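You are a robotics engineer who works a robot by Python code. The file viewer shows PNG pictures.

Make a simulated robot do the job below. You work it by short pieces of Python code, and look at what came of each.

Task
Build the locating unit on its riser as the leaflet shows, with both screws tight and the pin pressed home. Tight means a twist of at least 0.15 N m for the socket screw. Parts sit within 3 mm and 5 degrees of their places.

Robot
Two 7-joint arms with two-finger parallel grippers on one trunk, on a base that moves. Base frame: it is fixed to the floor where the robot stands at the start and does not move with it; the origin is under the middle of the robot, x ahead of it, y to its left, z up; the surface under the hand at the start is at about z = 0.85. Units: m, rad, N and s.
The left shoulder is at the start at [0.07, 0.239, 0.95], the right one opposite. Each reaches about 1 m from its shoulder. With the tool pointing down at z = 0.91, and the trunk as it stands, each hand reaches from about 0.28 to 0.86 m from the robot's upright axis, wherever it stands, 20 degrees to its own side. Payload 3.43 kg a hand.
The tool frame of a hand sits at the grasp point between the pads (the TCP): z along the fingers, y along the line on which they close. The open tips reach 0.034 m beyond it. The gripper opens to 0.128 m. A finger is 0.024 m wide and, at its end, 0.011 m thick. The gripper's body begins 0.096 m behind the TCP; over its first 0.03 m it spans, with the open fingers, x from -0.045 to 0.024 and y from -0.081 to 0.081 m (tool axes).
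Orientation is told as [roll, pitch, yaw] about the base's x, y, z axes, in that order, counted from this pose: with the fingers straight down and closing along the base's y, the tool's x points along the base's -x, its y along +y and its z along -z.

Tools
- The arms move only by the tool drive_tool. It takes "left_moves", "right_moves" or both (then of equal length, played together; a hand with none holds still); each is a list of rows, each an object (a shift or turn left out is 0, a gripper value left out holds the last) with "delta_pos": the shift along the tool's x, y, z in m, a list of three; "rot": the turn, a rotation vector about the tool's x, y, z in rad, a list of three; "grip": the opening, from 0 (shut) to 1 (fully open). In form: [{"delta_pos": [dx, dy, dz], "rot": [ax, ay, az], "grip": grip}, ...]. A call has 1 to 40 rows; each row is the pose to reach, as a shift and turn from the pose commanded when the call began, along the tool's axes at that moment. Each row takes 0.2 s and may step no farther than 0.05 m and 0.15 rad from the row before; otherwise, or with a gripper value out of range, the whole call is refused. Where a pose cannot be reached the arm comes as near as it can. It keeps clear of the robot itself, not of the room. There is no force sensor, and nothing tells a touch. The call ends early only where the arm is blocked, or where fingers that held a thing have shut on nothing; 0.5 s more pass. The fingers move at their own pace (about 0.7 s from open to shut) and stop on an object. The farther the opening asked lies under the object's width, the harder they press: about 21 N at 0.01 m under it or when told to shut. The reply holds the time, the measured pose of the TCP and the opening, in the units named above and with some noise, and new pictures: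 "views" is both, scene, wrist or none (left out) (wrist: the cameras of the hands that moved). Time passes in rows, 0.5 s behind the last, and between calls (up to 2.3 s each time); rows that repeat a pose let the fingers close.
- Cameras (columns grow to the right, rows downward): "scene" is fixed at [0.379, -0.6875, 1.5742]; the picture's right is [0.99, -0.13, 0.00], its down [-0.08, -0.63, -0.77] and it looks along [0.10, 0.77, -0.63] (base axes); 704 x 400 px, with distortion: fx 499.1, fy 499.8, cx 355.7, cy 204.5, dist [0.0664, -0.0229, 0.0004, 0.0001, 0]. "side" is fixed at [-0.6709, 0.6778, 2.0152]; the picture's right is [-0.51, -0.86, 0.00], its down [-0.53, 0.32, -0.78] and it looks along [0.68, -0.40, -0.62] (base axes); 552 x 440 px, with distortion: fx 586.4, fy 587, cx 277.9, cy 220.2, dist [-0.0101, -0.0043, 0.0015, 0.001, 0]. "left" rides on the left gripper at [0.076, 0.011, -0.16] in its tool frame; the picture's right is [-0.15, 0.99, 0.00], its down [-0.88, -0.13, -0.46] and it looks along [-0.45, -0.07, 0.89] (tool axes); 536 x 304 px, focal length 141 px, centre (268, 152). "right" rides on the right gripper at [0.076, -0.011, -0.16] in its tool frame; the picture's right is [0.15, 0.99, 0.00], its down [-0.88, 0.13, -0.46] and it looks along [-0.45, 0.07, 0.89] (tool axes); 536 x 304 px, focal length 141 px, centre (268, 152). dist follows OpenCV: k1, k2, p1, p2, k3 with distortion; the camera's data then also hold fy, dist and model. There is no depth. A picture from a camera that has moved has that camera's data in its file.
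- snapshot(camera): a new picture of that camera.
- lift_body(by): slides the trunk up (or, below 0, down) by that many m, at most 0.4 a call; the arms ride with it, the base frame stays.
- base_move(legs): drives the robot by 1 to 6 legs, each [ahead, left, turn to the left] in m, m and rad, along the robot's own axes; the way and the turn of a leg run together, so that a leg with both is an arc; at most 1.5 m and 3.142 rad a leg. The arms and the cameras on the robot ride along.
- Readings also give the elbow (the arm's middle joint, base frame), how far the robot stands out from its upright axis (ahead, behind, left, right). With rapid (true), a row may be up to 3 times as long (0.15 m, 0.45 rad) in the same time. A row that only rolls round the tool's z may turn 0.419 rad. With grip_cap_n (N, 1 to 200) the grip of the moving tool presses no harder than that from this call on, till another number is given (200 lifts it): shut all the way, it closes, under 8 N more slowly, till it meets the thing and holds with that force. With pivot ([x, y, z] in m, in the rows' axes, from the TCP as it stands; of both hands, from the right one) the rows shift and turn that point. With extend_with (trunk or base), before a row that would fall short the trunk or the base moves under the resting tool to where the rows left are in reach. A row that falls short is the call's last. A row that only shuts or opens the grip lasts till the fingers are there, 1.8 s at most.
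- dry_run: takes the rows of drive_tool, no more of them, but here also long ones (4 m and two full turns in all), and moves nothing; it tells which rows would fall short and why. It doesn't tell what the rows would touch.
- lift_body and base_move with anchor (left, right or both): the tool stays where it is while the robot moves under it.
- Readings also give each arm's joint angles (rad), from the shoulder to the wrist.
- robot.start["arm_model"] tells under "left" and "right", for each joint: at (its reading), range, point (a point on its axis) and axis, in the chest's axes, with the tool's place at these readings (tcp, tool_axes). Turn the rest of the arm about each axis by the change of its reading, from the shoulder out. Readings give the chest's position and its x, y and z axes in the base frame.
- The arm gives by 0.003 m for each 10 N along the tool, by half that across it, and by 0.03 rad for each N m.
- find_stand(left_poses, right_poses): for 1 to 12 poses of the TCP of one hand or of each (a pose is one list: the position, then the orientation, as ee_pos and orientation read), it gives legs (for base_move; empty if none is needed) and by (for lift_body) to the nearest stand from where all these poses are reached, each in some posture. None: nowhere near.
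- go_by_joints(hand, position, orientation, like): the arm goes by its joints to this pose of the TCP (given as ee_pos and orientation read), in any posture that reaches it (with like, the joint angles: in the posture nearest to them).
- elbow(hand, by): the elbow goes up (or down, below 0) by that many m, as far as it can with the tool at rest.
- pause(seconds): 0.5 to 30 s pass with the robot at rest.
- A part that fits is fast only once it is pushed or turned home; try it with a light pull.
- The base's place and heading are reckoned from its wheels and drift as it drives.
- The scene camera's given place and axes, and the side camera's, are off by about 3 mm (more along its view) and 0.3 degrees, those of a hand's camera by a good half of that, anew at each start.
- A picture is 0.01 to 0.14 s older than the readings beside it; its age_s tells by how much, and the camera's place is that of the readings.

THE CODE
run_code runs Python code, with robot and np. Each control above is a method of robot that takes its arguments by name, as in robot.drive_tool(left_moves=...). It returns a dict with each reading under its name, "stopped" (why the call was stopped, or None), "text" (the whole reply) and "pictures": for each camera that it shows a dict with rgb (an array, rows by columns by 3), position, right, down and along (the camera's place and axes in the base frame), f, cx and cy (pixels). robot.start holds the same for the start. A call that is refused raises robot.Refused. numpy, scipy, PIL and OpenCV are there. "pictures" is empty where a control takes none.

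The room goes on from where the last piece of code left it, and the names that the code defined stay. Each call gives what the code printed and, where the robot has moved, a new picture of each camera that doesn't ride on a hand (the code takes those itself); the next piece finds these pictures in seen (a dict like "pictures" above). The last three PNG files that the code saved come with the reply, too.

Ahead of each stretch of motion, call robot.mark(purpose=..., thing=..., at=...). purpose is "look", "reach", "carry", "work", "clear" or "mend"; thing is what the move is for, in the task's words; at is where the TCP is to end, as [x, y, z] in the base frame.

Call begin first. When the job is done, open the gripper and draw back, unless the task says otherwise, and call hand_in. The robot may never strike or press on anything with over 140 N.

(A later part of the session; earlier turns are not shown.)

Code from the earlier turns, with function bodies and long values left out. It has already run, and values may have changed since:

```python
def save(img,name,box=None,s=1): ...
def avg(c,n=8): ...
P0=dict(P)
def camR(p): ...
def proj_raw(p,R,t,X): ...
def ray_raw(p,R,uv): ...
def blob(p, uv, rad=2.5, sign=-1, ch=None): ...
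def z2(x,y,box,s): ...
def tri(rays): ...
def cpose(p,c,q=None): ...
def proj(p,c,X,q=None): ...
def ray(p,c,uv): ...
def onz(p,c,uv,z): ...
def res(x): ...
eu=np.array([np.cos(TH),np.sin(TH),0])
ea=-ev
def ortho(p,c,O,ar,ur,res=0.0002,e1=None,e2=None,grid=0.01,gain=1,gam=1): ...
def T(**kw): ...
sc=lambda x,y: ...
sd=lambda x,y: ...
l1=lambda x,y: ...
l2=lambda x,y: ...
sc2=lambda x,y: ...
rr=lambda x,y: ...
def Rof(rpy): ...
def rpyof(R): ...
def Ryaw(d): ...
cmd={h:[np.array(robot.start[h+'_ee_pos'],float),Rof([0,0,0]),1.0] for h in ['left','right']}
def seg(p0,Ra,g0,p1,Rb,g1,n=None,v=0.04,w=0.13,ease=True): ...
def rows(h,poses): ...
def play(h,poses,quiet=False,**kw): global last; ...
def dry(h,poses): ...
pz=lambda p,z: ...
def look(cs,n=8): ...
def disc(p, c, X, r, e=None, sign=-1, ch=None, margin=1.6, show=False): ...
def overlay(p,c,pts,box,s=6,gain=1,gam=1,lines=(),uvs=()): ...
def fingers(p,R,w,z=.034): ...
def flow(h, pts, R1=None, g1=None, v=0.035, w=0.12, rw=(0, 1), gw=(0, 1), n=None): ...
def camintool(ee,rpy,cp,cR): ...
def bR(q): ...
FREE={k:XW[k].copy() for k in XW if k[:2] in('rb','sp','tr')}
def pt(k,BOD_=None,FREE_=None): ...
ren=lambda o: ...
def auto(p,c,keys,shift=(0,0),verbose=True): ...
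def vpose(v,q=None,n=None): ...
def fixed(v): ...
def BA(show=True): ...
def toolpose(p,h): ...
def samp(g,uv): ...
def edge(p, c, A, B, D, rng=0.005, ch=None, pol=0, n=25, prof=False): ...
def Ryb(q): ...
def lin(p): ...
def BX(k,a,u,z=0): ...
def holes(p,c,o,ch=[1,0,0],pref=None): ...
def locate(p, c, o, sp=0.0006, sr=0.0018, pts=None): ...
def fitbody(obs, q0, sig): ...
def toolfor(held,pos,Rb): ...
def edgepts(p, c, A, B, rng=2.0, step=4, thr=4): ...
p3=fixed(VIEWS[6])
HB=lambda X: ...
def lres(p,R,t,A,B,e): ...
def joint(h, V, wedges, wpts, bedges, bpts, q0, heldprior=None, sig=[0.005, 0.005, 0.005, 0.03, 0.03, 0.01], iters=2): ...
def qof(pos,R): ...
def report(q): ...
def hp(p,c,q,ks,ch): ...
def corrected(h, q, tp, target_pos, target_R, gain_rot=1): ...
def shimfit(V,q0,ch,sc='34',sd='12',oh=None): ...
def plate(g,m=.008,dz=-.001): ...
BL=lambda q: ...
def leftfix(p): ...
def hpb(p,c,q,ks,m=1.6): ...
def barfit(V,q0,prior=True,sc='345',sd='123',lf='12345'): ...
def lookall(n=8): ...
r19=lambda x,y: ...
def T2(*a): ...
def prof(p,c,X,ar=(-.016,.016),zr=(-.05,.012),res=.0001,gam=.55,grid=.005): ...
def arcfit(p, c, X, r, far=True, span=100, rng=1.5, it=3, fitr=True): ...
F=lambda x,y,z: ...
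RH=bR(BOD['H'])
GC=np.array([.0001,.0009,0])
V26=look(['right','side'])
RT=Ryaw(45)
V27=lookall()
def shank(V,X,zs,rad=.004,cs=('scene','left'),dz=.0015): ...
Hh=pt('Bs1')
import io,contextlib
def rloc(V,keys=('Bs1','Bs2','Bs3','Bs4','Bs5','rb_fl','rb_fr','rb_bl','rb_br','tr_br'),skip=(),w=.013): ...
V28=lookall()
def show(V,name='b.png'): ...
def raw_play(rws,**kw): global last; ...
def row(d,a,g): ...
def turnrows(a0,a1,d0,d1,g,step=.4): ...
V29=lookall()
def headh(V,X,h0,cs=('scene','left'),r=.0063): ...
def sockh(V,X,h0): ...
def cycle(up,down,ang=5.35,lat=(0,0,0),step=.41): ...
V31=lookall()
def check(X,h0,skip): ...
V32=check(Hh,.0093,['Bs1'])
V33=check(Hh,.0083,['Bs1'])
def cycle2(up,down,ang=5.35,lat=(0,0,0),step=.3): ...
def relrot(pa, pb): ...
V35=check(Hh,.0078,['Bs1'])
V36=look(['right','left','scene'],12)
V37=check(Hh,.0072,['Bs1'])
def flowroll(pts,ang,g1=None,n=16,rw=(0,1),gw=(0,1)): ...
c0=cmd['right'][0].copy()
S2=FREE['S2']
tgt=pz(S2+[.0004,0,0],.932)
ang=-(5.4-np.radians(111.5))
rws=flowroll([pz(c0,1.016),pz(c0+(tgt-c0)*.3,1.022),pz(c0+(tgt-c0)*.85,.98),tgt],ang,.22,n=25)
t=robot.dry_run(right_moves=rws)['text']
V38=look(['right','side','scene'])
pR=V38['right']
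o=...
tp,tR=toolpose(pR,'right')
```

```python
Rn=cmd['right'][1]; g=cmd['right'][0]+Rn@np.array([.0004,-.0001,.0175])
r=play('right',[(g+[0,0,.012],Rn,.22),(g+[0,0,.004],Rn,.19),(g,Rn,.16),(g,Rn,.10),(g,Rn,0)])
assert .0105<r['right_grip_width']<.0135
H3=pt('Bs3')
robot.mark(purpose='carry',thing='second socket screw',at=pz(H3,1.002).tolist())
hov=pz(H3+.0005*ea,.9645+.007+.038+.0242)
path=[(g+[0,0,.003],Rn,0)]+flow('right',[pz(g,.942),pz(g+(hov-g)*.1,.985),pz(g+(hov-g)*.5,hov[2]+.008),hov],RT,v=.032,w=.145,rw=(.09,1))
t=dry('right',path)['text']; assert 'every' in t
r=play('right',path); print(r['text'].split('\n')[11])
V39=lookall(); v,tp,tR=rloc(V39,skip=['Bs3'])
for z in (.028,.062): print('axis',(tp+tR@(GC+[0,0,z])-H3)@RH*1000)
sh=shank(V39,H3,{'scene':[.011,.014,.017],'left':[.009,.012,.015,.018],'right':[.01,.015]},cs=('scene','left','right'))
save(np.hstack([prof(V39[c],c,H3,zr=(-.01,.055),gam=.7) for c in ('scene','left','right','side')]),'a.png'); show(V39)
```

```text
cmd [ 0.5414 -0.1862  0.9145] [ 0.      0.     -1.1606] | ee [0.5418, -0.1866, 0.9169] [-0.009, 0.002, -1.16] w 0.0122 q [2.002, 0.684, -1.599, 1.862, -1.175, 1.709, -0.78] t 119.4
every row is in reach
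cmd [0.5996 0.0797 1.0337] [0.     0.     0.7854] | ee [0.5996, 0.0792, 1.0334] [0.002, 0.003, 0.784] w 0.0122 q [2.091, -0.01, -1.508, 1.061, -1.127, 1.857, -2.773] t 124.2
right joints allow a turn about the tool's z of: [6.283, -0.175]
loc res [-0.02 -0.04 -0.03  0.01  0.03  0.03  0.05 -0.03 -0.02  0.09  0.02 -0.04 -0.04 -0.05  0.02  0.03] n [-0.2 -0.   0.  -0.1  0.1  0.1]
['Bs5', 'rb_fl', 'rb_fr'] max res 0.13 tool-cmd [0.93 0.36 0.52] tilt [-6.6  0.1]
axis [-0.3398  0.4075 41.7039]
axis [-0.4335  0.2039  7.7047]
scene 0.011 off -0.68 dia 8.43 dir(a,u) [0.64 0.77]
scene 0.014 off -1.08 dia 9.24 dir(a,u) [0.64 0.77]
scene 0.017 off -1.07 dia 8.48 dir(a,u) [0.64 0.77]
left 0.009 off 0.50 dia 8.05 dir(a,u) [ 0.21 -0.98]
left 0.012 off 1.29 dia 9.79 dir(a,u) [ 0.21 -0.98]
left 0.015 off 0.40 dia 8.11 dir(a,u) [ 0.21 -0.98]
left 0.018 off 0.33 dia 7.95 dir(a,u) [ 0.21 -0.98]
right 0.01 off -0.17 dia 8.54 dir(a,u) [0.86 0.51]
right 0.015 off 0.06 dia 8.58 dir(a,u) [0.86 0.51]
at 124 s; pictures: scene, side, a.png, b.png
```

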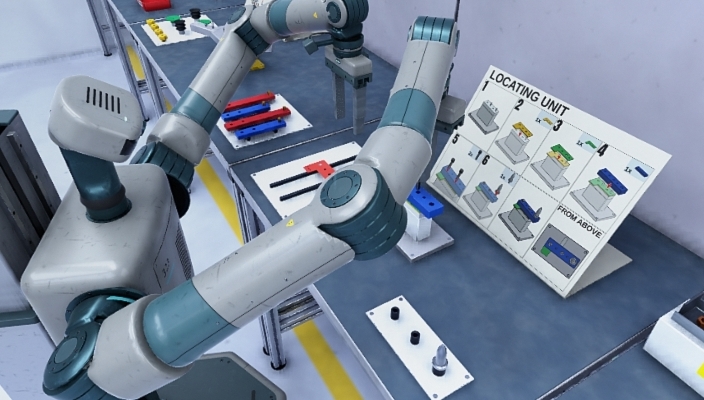

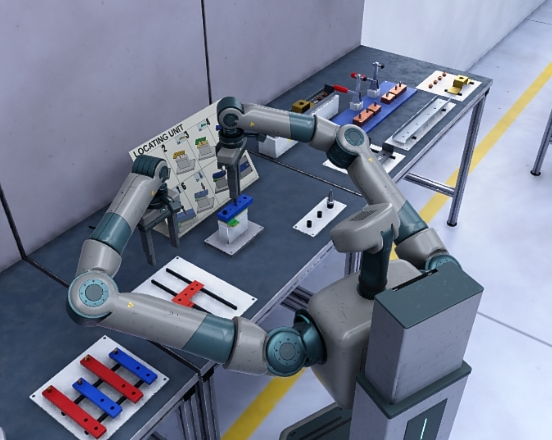

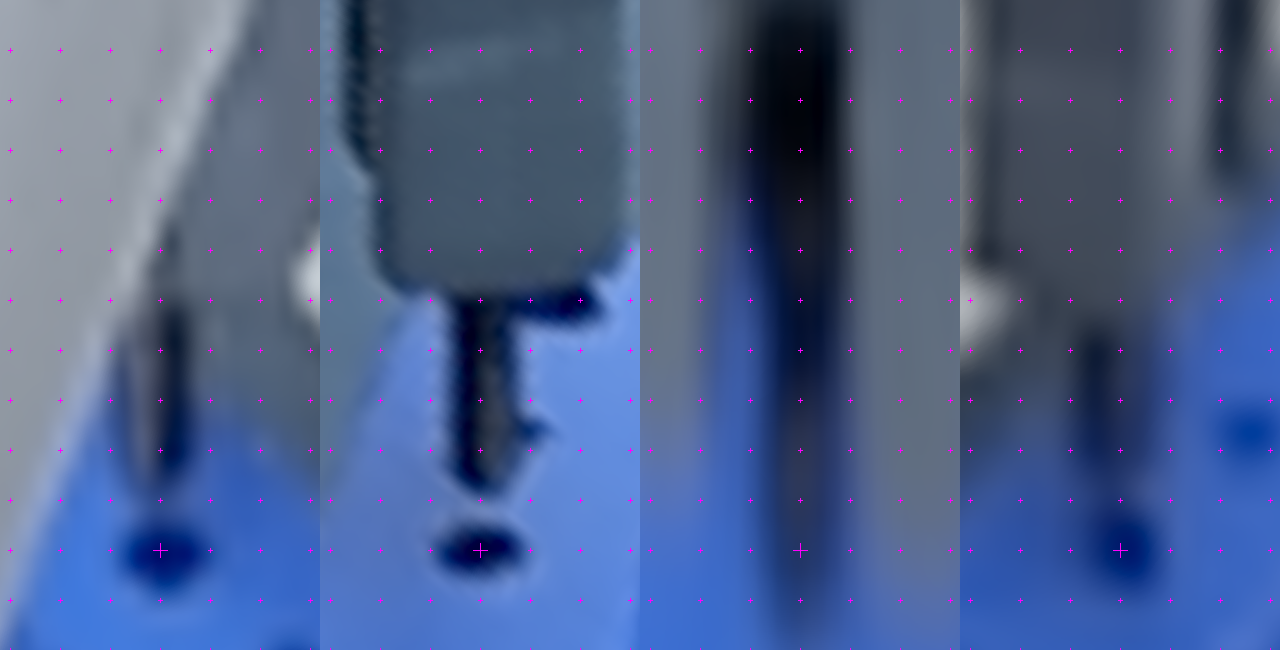

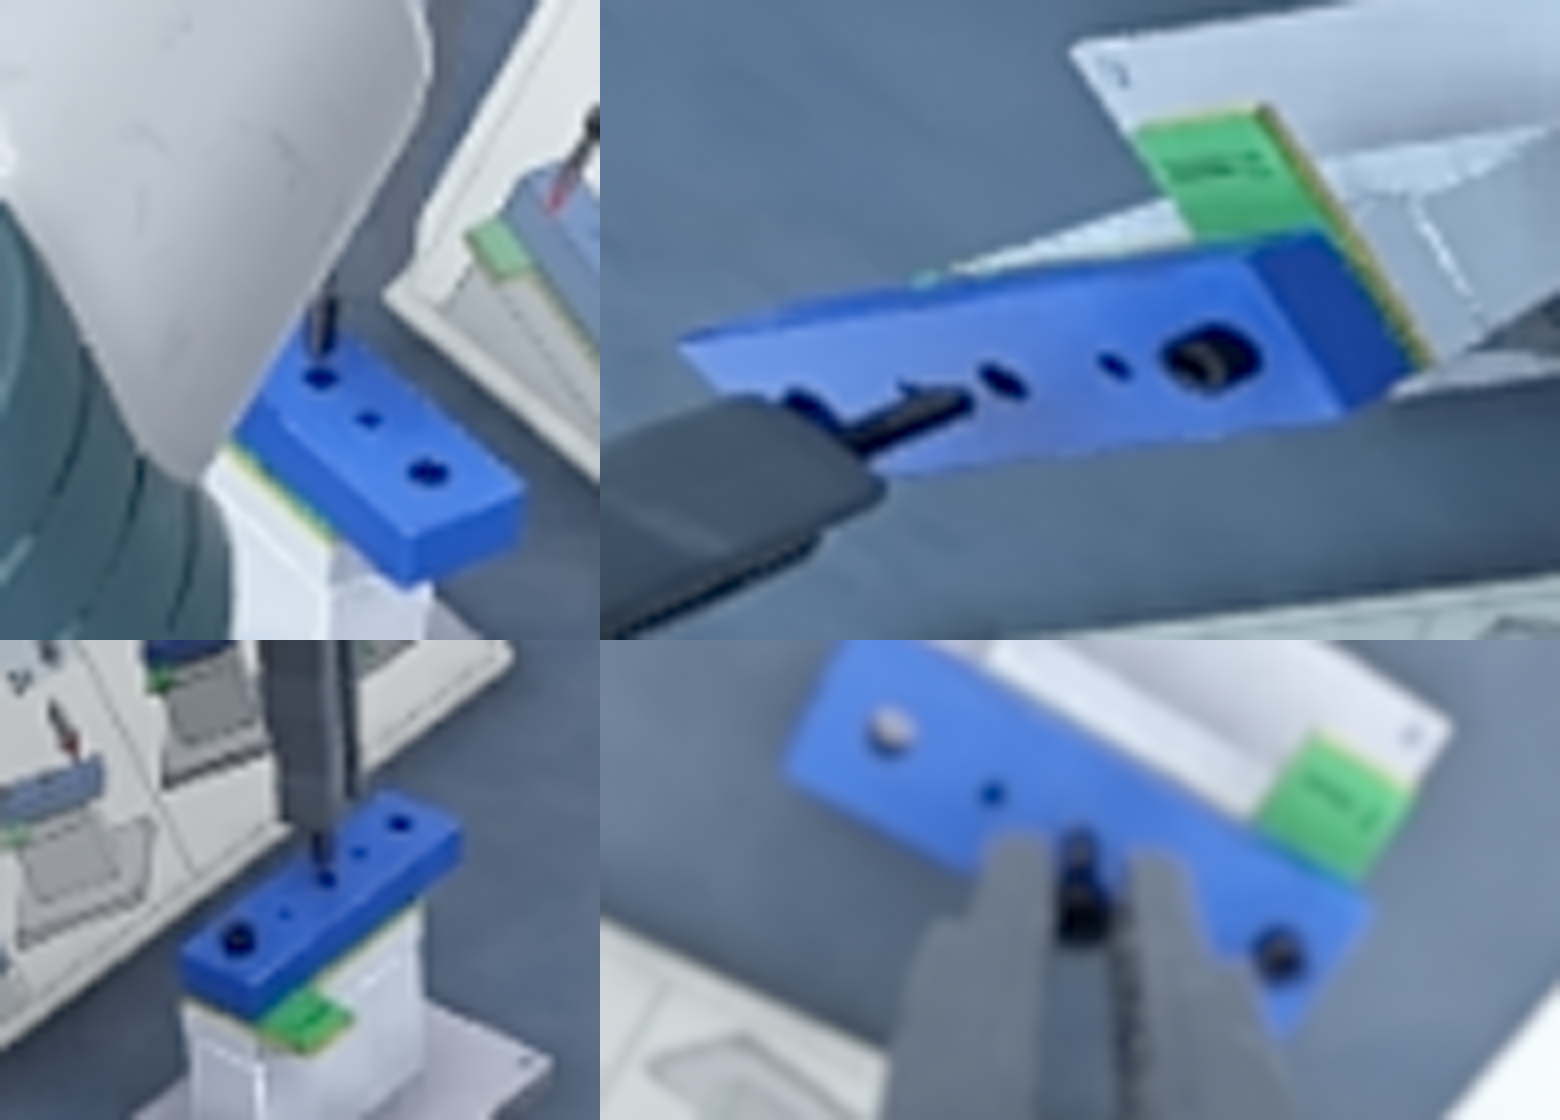

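```python
h0=cmd['right'][0]+.0003*ea+.0005*eu
r=play('right',[(h0-[0,0,dz],RT,0) for dz in (.003,.006,.009,.012)])
lag=(r['right_ee_pos'][2]+toolpose(r['pictures']['right'],'right')[0][2])/2-cmd['right'][0][2]; print('lag',lag)
if lag<.0018:
    r=play('right',[(h0-[0,0,dz],RT,0) for dz in (.016,.021,.025,.028,.031,.033,.035)])
V40=lookall(); v,tp,tR=rloc(V40,skip=['Bs1','Bs3'])
for z in (.0242,.034): print('axis',(tp+tR@(GC+[0,0,z])-H3)@RH*1000)
show(V40); print(r['text'].split('\n')[11])
```

```text
cmd [0.6002 0.0796 1.0217] [0.     0.     0.7854] | ee [0.6008, 0.0792, 1.0222] [0.006, 0.003, 0.783] w 0.0122 q [2.075, 0.0, -1.511, 1.093, -1.134, 1.84, -2.758] t 125.3
lag 0.00036648950835260763
cmd [0.6002 0.0796 0.9987] [0.     0.     0.7854] | ee [0.5999, 0.0802, 1.0017] [0.006, 0.001, 0.783] w 0.0122 q [2.056, 0.016, -1.536, 1.147, -1.134, 1.794, -2.735] t 127.0
loc res [ 0.   -0.07 -0.04  0.02  0.06  0.04  0.02  0.01 -0.06  0.06  0.04 -0.05 -0.01 -0.04  0.    0.03] n [-0.2  0.1  0.3 -0.2  0.1  0.2]
['Bs5', 'rb_fl', 'rb_fr'] max res 0.21 tool-cmd [0.53 0.5  2.79] tilt [-5.1  2.1]
axis [-0.3492  0.6673 12.7708]
axis [-0.388   0.629   2.9709]
right joints allow a turn about the tool's z of: [6.283, -0.175]
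at 127 s; pictures: scene, side, b.png
```

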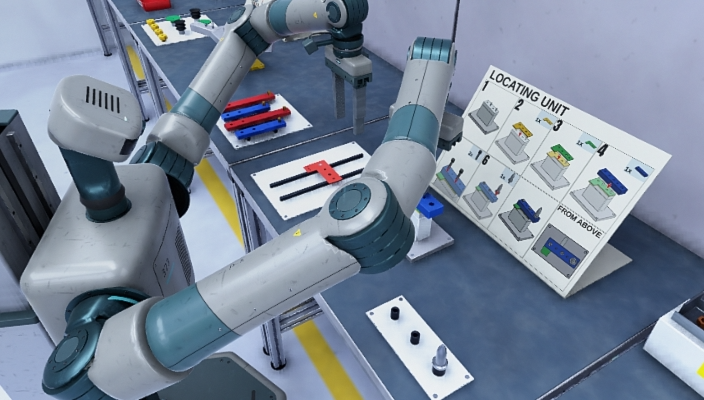

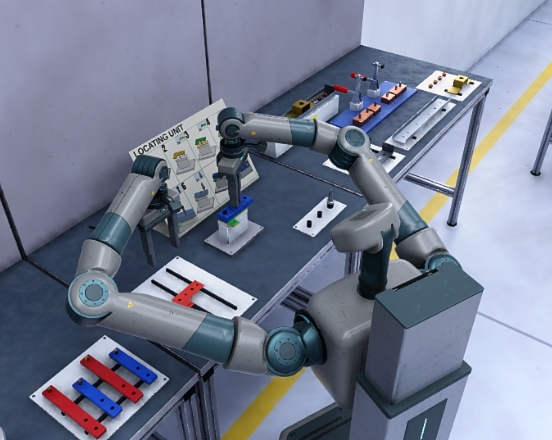

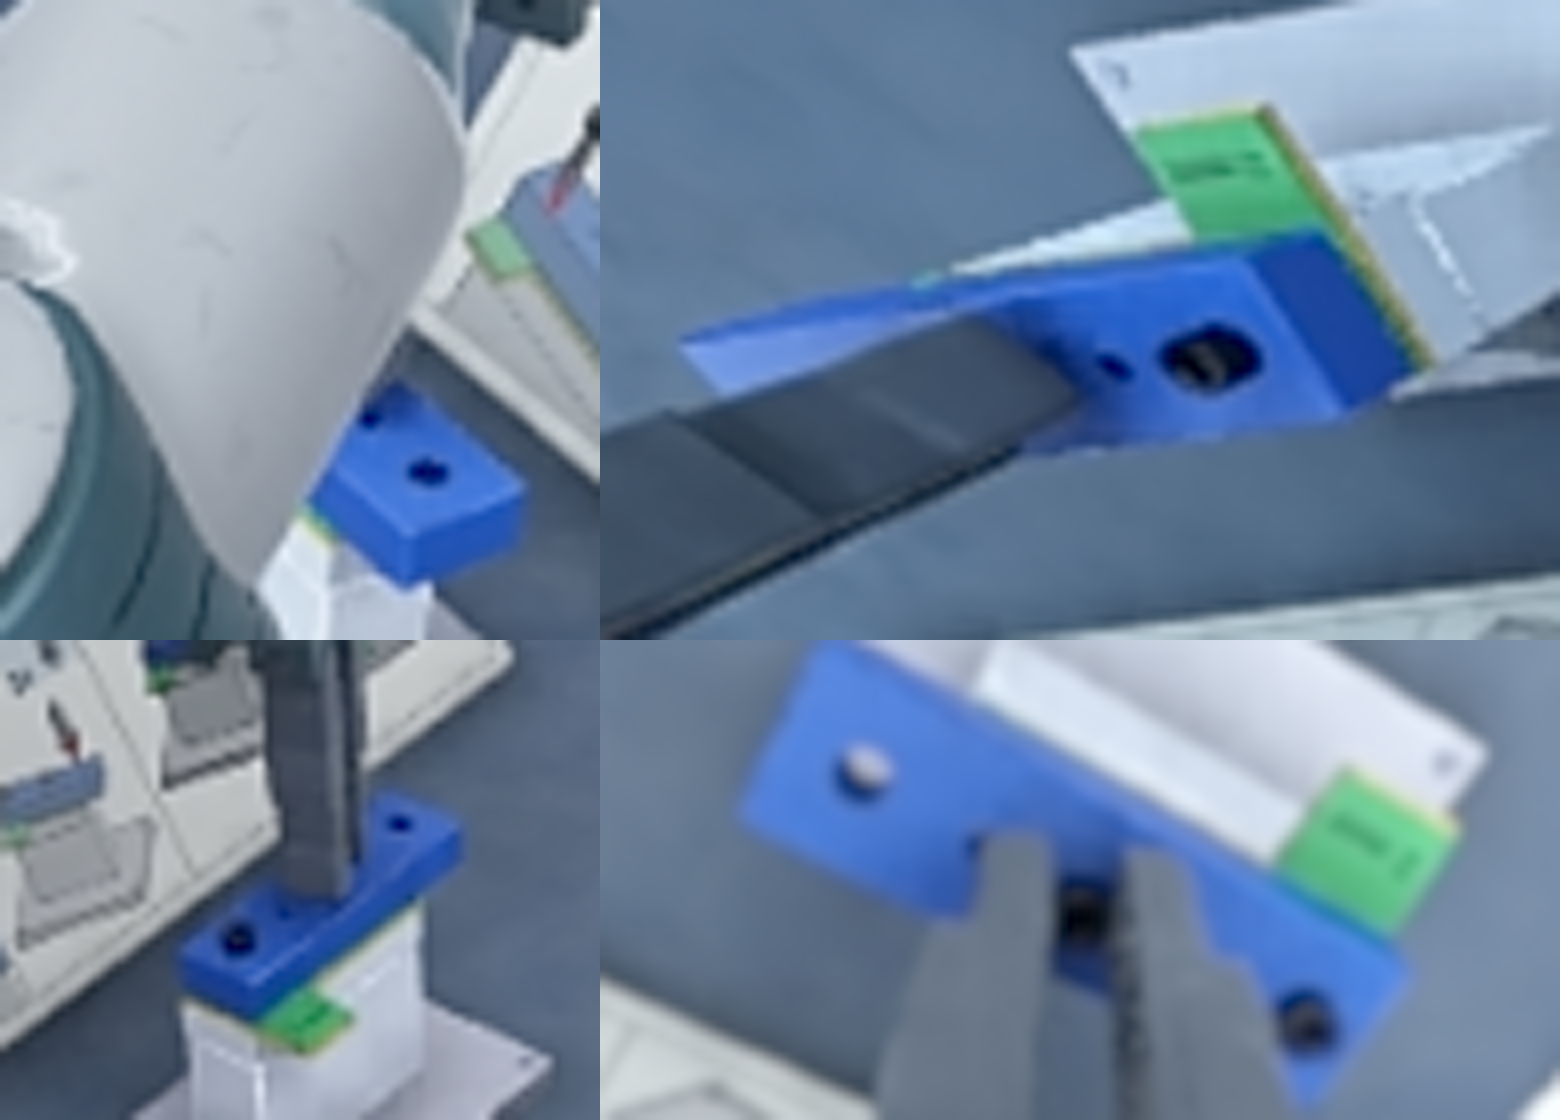

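```python
robot.mark(purpose='work',thing='second socket screw',at=cmd['right'][0].tolist())
lat=cmd['right'][1].T@(-.0003*eu)
rws=turnrows(0,5.4,[0,0,0],lat+[0,0,.0001],0,step=.3); rws+=[row(lat+[0,0,-.001],5.4,0),row(lat+[0,0,-.0013],5.4,.19)]
t=robot.dry_run(right_moves=rws)['text']; print(t); assert 'every' in t
r=raw_play(rws); V41=check(H3,.0116,['Bs1','Bs3'])
r=cycle(.0013,.0011); V42=check(H3,.0105,['Bs1','Bs3'])
save(np.vstack([np.hstack([prof(V[c],c,H3,zr=(-.015,.025),gam=.55) for V in (V41,V42)]) for c in ('left','scene')]),'a.png')
```

```text
every row is in reach
cmd [0.5999 0.0795 1.    ] ee [0.5999, 0.0795, 1.0] [-0.001, 0.0, 1.667] yaw lag -0.0016 w 0.0241 q [2.414, -0.098, -2.224, 1.155, -0.513, 1.443, 2.351] t 131.9
Traceback (most recent call last):
  File "code43", line 20, in rloc
    with contextlib.redirect_stdout(buf): v=locate(p,'right',o)
                                            ~~~~~~^^^^^^^^^^^^^
  File "code18", line 7, in locate
    s=least_squares(f,np.zeros(6),loss='soft_l1',f_scale=2,x_scale=.001); v['n']=s.x
  File "code18", line 6, in f
    R,t=vpose(v,None,n); return np.r_[((proj_raw(p,R,t,X)-.5-uv)/.1).ravel(),n[:3]/sr,n[3:]/sp]
                                        ~~~~~~~~^^^^^^^^^
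  File "code4", line 12, in proj_raw
    X=np.atleast_2d(X); c=(X-t)@R
                           ~^~
ValueError: operands could not be broadcast together with shapes (1,0) (3,)
at 132 s; pictures: scene, side
```

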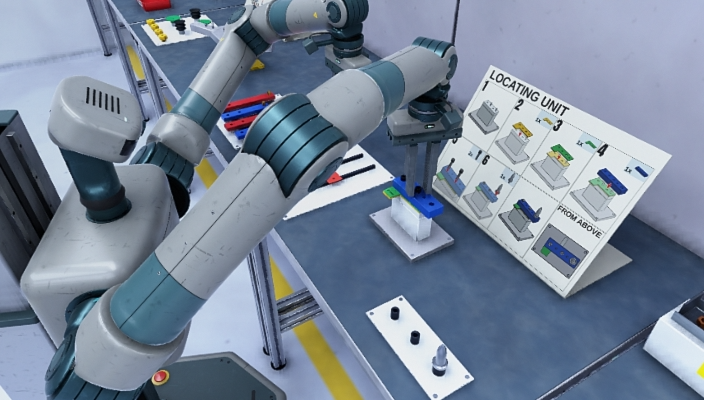

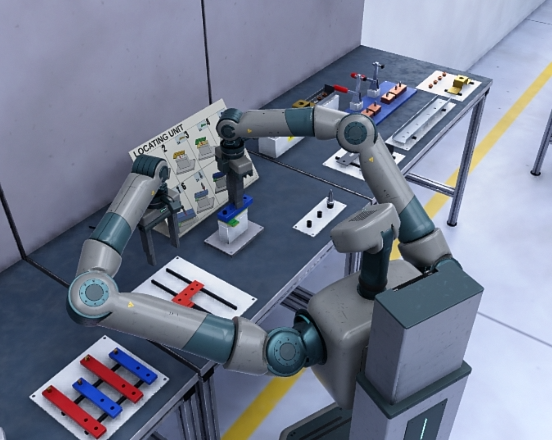

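```python
def check(X,h0,skip=('Bs1','Bs3','Bs5','rb_fr')):
    buf=io.StringIO()
    with contextlib.redirect_stdout(buf): V=lookall(10)
    try:
        v,tp,tR=rloc(V,skip=skip,w=.024); print('tips',(tp+tR@(GC+[0,0,.034])-X)@RH*1000)
    except Exception as e: print('no right fit')
    print('socket',sockh(V,X,h0),headh(V,X,h0-.0005)); return V
V41=check(H3,.0116); show(V41)
save(np.hstack([prof(V41[c],c,H3,zr=(-.015,.025),gam=.55) for c in ('left','scene','right')]),'a.png')
```

```text
no right fit
socket (11.2, 0.13) [10.83, 10.61]
at 132 s; pictures: b.png, a.png
```

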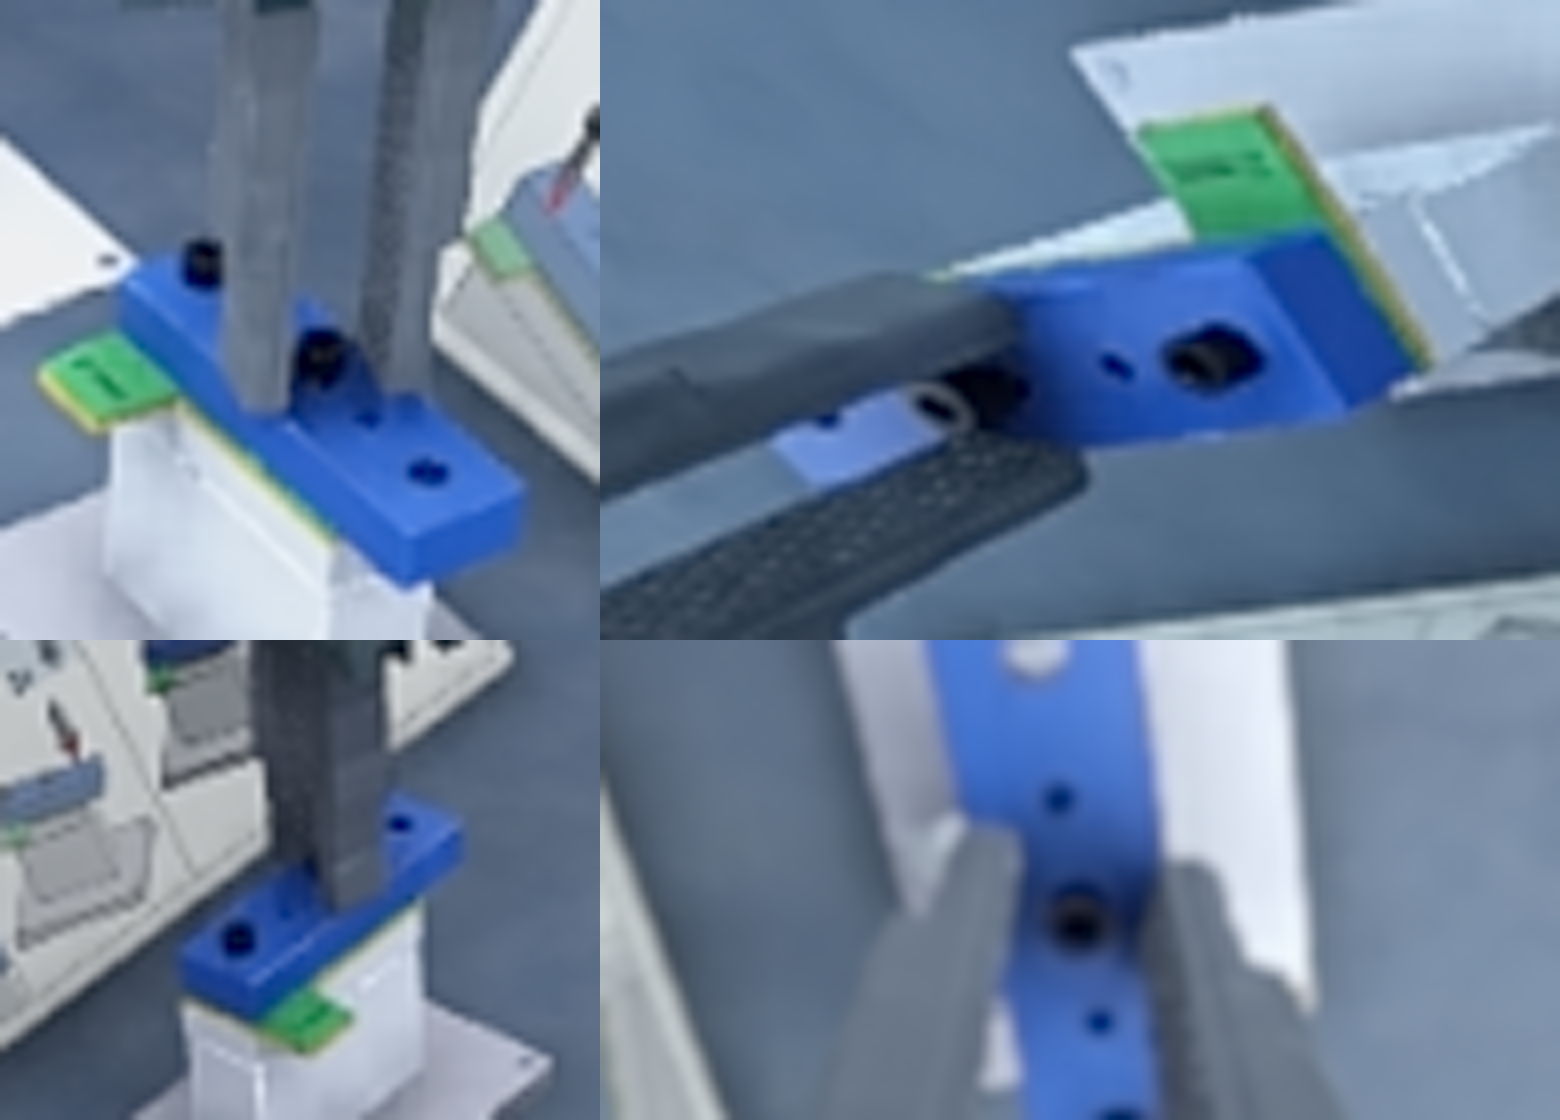

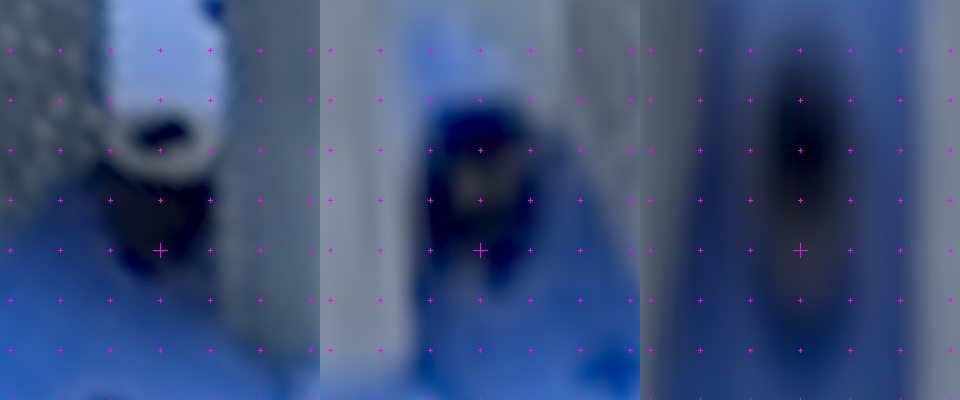

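```python
VS=[V41]; h=11.2
for i in range(3):
    r=cycle(.0011,.0011); V=check(H3,(h-1.05)/1000); VS.append(V); h2=sockh(V,H3,(h-1.05)/1000)[0]
    if h-h2<.5 or r['stopped']: print('no progress'); break
    h=h2
save(np.vstack([np.hstack([prof(V[c],c,H3,zr=(-.015,.025),gam=.55) for V in VS]) for c in ('left','scene')]),'a.png')
```

```text
cmd [0.5999 0.0795 1.    ] ee [0.5998, 0.0796, 1.0012] [0.006, 0.004, 1.668] yaw lag -0.0006 w 0.024 q [2.447, -0.131, -2.307, 1.145, -0.424, 1.426, 2.293] t 139.8
no right fit
socket (10.45, 0.1) [10.25, 9.5]
cmd [0.5999 0.0795 1.    ] ee [0.5992, 0.0789, 0.9995] [0.006, 0.0, 1.664] yaw lag -0.0046 w 0.0243 q [2.442, -0.126, -2.295, 1.147, -0.436, 1.429, 2.306] t 147.7
no right fit
socket (9.2, 0.28) [9.08, 8.41]
cmd [0.5999 0.0795 1.    ] ee [0.5992, 0.0788, 0.9995] [0.004, 0.0, 1.668] yaw lag -0.0006 w 0.0237 q [2.443, -0.126, -2.299, 1.15, -0.435, 1.426, 2.302] t 155.7
no right fit
socket (8.45, 0.01) [7.59, 7.55]
at 156 s; pictures: scene, side, a.png
```

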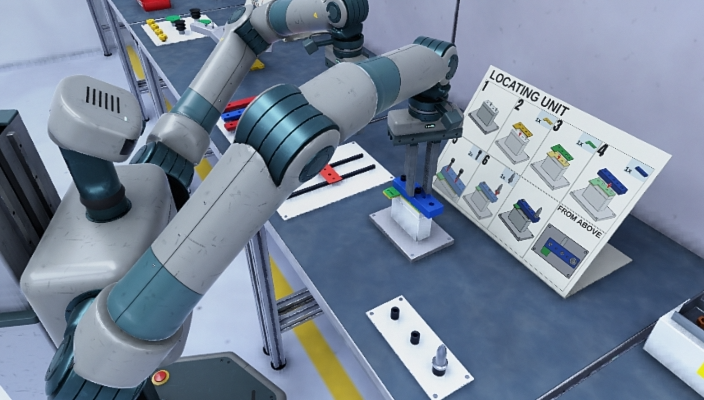

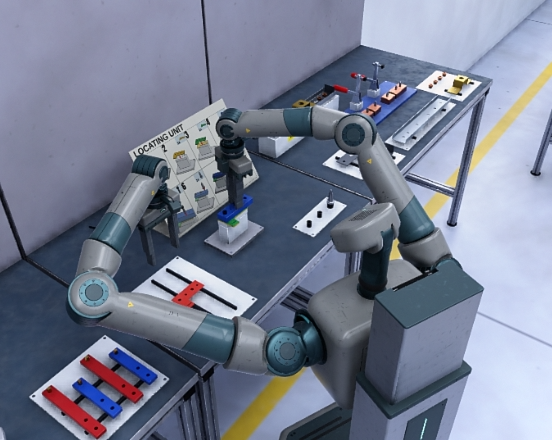

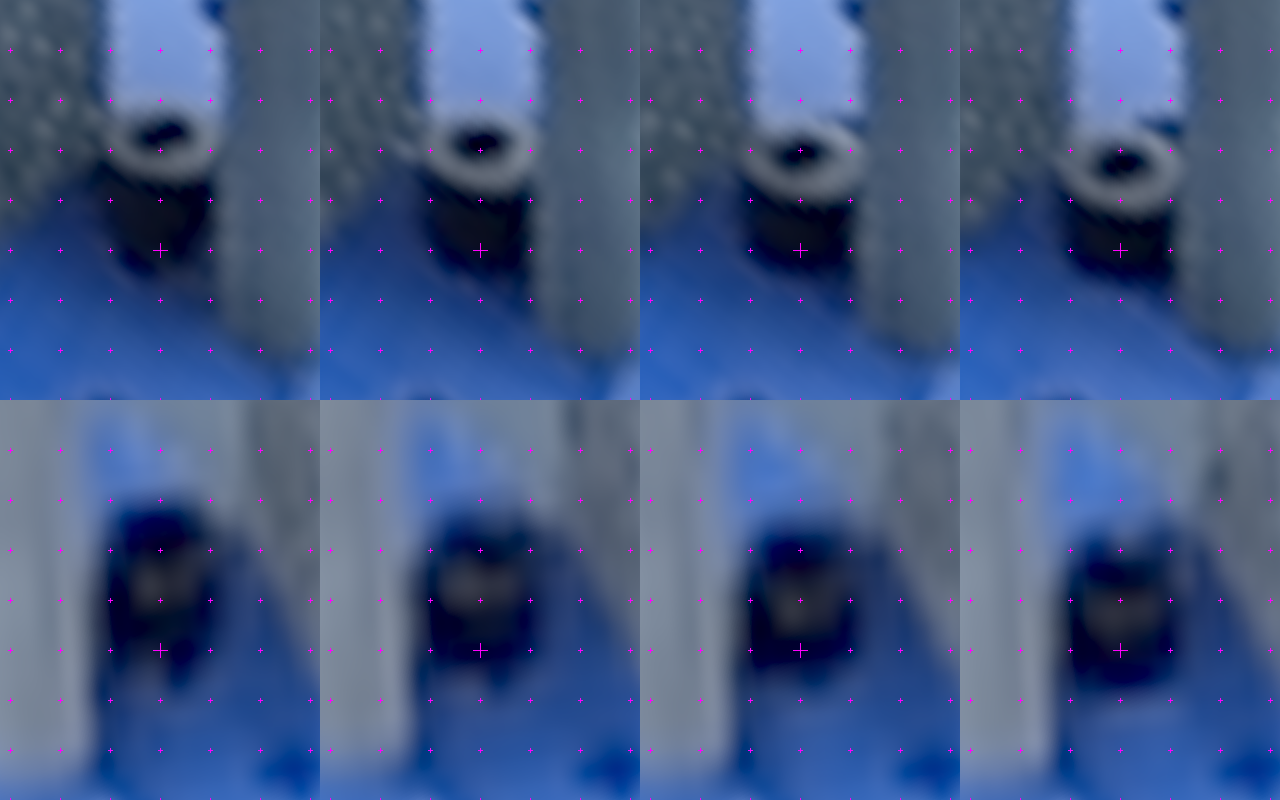

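```python
r=cycle(.0006,.0007); V=check(H3,.0075); VS.append(V)
save(np.vstack([np.hstack([prof(V[c],c,H3,zr=(-.015,.025),gam=.55) for V in VS]) for c in ('left','scene')]),'a.png')
```

```text
cmd [0.5999 0.0795 0.9999] ee [0.5994, 0.0792, 0.9997] [0.004, 0.0, 1.668] yaw lag -0.0006 w 0.0246 q [2.443, -0.127, -2.3, 1.147, -0.433, 1.428, 2.3] t 163.6
no right fit
socket (7.65, 0.02) [7.72, 6.6]
at 164 s; pictures: scene, side, a.png
```

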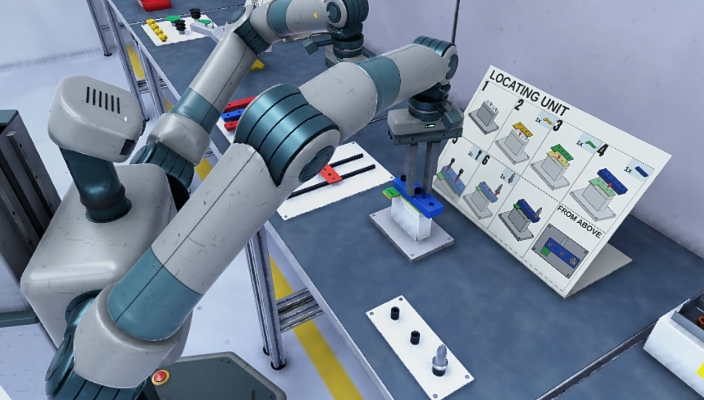

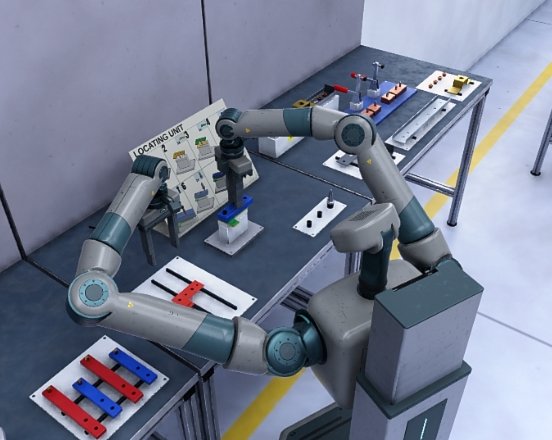

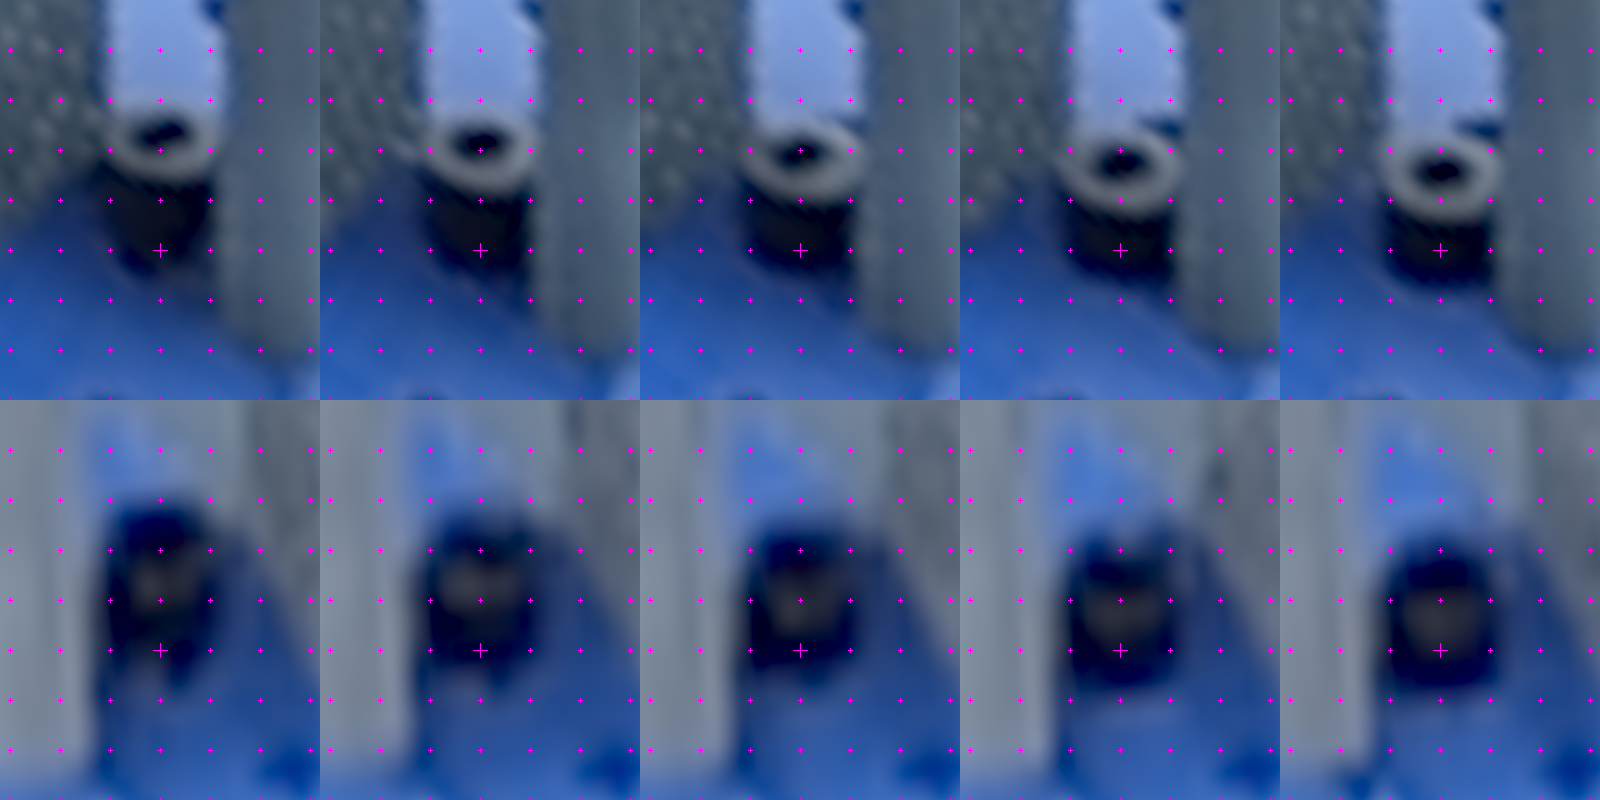

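```python
r=cycle2(.0001,.0002,ang=3.0,step=.25)
Va=look(['right','left'],8); za=r['right_ee_pos'][2]
r=raw_play([row([0,0,-d],0,0) for d in (.003,.006,.0088)])
Vb=look(['right','left'],8); print('rise',r['right_ee_pos'][2]-za,relrot(Va['right'],Vb['right']))
save(np.vstack([overlay(V['left'],'left',[],(40,105,200,185),8,gam=.7) for V in (Va,Vb)]),'a.png')
```

```text
cmd [0.5999 0.0795 0.9998] ee [0.5993, 0.0793, 0.9991] [0.006, 0.001, 1.672] yaw lag 0.0034 w 0.0123 q [2.403, -0.096, -2.211, 1.147, -0.524, 1.457, 2.353] t 169.7
STOPPED clock: 170.9
left_ee_pos: [0.4932, 0.3501, 1.0037]
left_orientation: [-0.007, -0.004, 0.413]
left_grip_width: 0.0767
left_joint angles: [2.3, 0.983, -1.733, 1.834, -1.063, 1.883, -1.827]
left_elbow: [0.2745, 0.581, 1.1228]
right_ee_pos: [0.6012, 0.0792, 1.0081]
right_orientation: [0.006, 0.003, 1.672]
right_grip_width: 0.0
right_joint angles: [2.409, -0.099, -2.206, 1.124, -0.52, 1.48, 2.346]
right_elbow: [0.3651, -0.1719, 1.2526]
right joints allow a turn about the tool's z of: [0.873, -5.585]
trunk travel left (down, up): [-0.429, 0.511]
robot x, y, heading: [-0.0029, -0.0002, 0.001]
stands out: [0.668, 0.299, 0.658, 0.303]
chest position: [0.0041, 0.0025, 0.9495]
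chest axes: [[1.0, 0.0, -0.004], [-0.0001, 1.0, -0.002], [0.004, 0.002, 1.0]]
stopped in row 3 (right hand): the held thing left the tool; the commanded pose is now the measured one
cmd [0.5999 0.0795 1.0086] ee [0.6012, 0.0792, 1.0081] [0.006, 0.003, 1.672] yaw lag 0.0034 w 0.0 q [2.409, -0.099, -2.206, 1.124, -0.52, 1.48, 2.346] t 170.9
rise 0.009000000000000008 (array([ 14.25, -17.99,   0.67,  -6.83,  -3.94,  10.05]), 117)
at 171 s; pictures: scene, side, a.png
```

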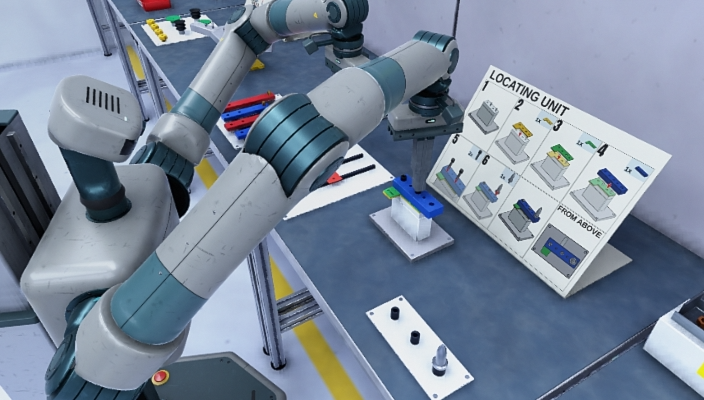

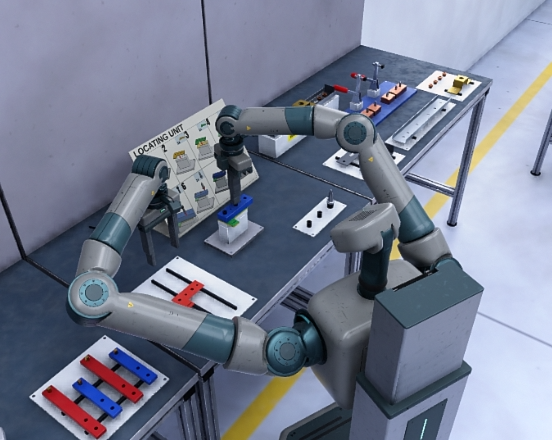

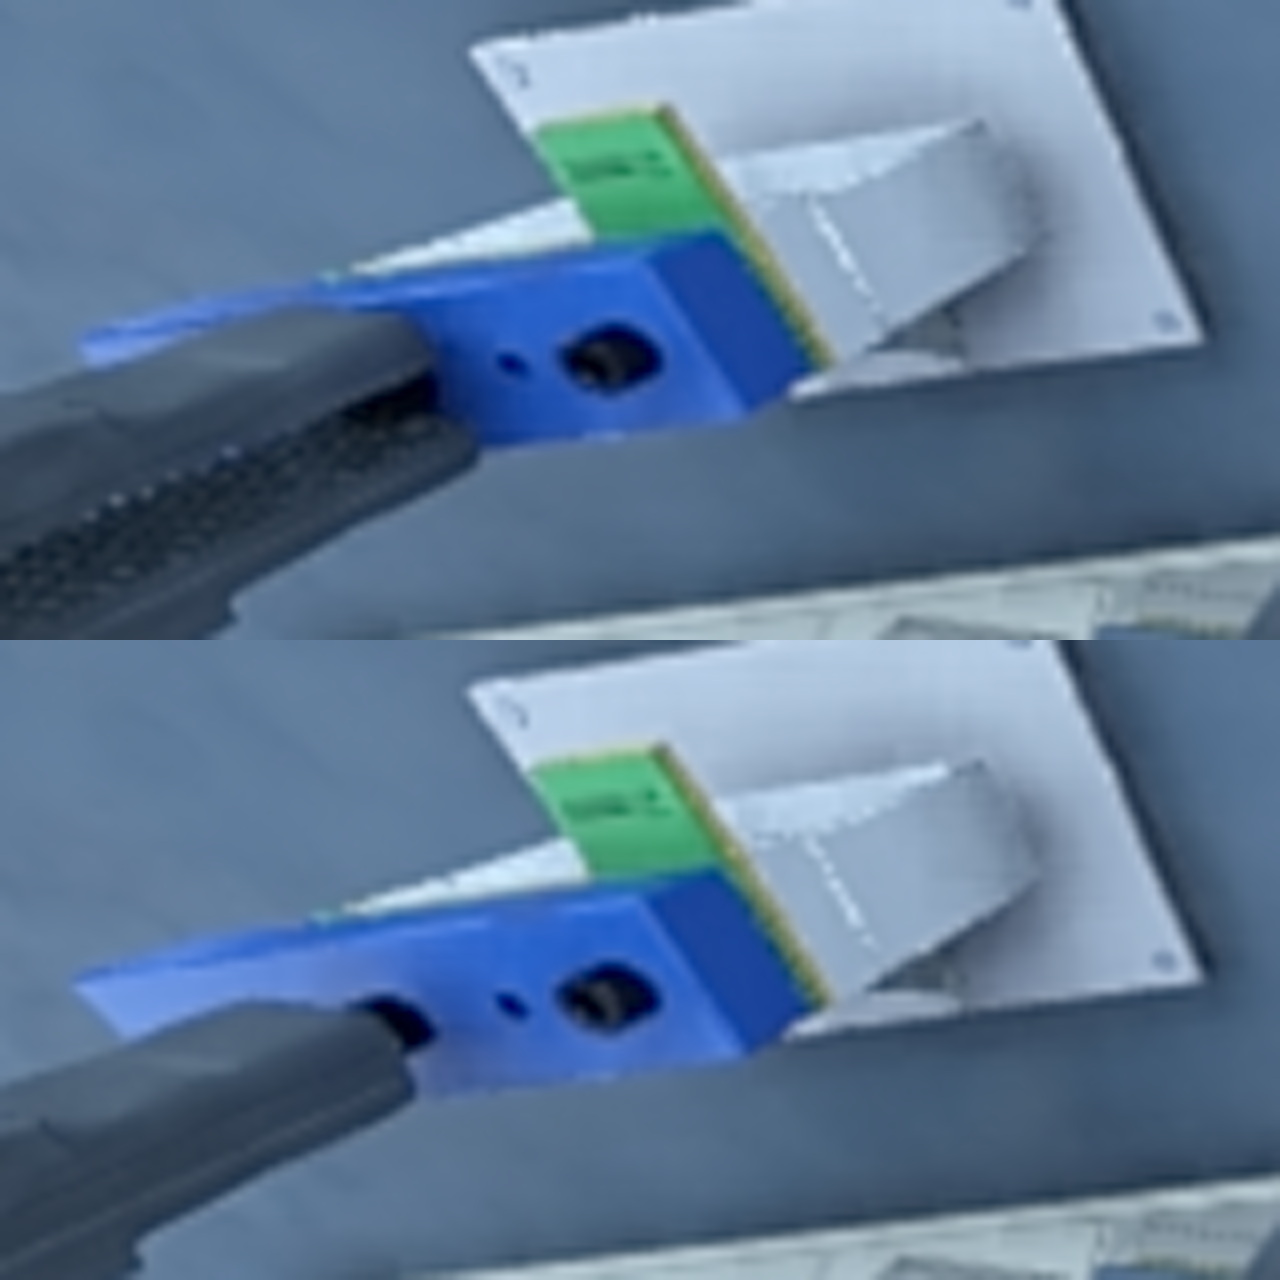

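```python
cmd['right']=[np.array([.6006,.0792,1.0081]),Rof([.004,.001,1.671]),0.0]
print('open vs loaded yaw',relrot(VS[-1]['right'],Va['right']),[relrot(VS[i]['right'],VS[i+1]['right'])[0][2] for i in range(4)])
def axisprof(p):
    tp,tR=toolpose(p,'right'); xs=np.linspace(-.014,.008,221)
    X=np.array([tp+tR@(GC+[x,y,.0242]) for x in xs for y in (-.001,0,.001)])
    I=samp(lin(p)['rgb'][...,2],proj(p,'right',X).reshape(-1,3,2)).mean(1); return xs,I
import matplotlib; matplotlib.use('Agg')
```

```text
open vs loaded yaw (array([-0.49,  2.24,  4.99,  0.79,  0.32, -0.56]), 116) [np.float64(3.7), np.float64(-5.75), np.float64(2.05), np.float64(0.79)]
Traceback (most recent call last):
  File "code61", line 8, in <module>
    import matplotlib; matplotlib.use('Agg')
    ^^^^^^^^^^^^^^^^^
ModuleNotFoundError: No module named 'matplotlib'
at 171 s; pictures: none, as the robot has not moved
```

```python
def axisprof(p):
    tp,tR=toolpose(p,'right'); xs=np.linspace(-.012,.0,121)
    X=np.array([tp+tR@(GC+[x,y,.0242]) for x in xs for y in (-.001,0,.001)])
    I=samp(lin(p)['rgb'][...,2],proj(p,'right',X).reshape(-1,3,2)).mean(1); return xs,I
for nm,V in [('26',V26),('27',V27),('28',V28),('29',V29),('39',V39),('40',V40),('a',Va)]:
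    xs,I=axisprof(V['right']); d=-np.gradient(I); print(nm,round(xs[d.argmax()]*1000,2),np.round(I[::12]))
Vc=lookall(10); show(Vc)
save(np.hstack([overlay(V['right'],'right',[],(250,120,286,160),10,gam=.5) for V in (V27,V28,V39,V40)]),'a.png')
save(overlay(p3,'left',[],(105,160,160,200),16,gam=.6),'c.png')
print([onz(p3,'left',z2(x,y,(100,0),5),.853) for x,y in [(108,956),(218,895),(195,865)]],[onz(P0['side'],'side',sd(x,y),.853) for x,y in [(96,333),(226,360),(251,330)]])
```

```text
26 -6.4 [136. 137. 138. 133. 107.  59.  20.   3.   0.   0.   0.]
27 -6.4 [29. 28. 28. 26. 20. 11.  4.  1.  0.  0.  0.]
28 -12.0 [12.  8.  8.  7.  6.  4.  2.  1.  0.  0.  0.]
29 -8.1 [49. 48. 42. 30. 16.  6.  2.  1.  0.  0.  0.]
39 -5.7 [18. 18. 18. 17. 15. 10.  5.  1.  0.  0.  0.]
40 -12.0 [15. 11.  8.  8.  7.  5.  3.  1.  1.  0.  0.]
a -5.1 [46. 44. 41. 39. 36. 28. 16.  7.  2.  0.  0.]
loc res [ 0.02 -0.01  0.01  0.07 -0.04 -0.05 -0.08 -0.01 -0.03  0.1   0.2  -0.05  0.05 -0.07 -0.06  0.02] n [-0.2  0.5  0.4  0.3  0.2 -0.2]
[array([0.8703, 0.4701, 0.853 ]), array([0.8029, 0.4059, 0.853 ]), array([0.8122, 0.3874, 0.853 ])] [array([0.8698, 0.4668, 0.853 ]), array([0.8017, 0.4044, 0.853 ]), array([0.8226, 0.3813, 0.853 ])]
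at 171 s; pictures: b.png, a.png, c.png
```

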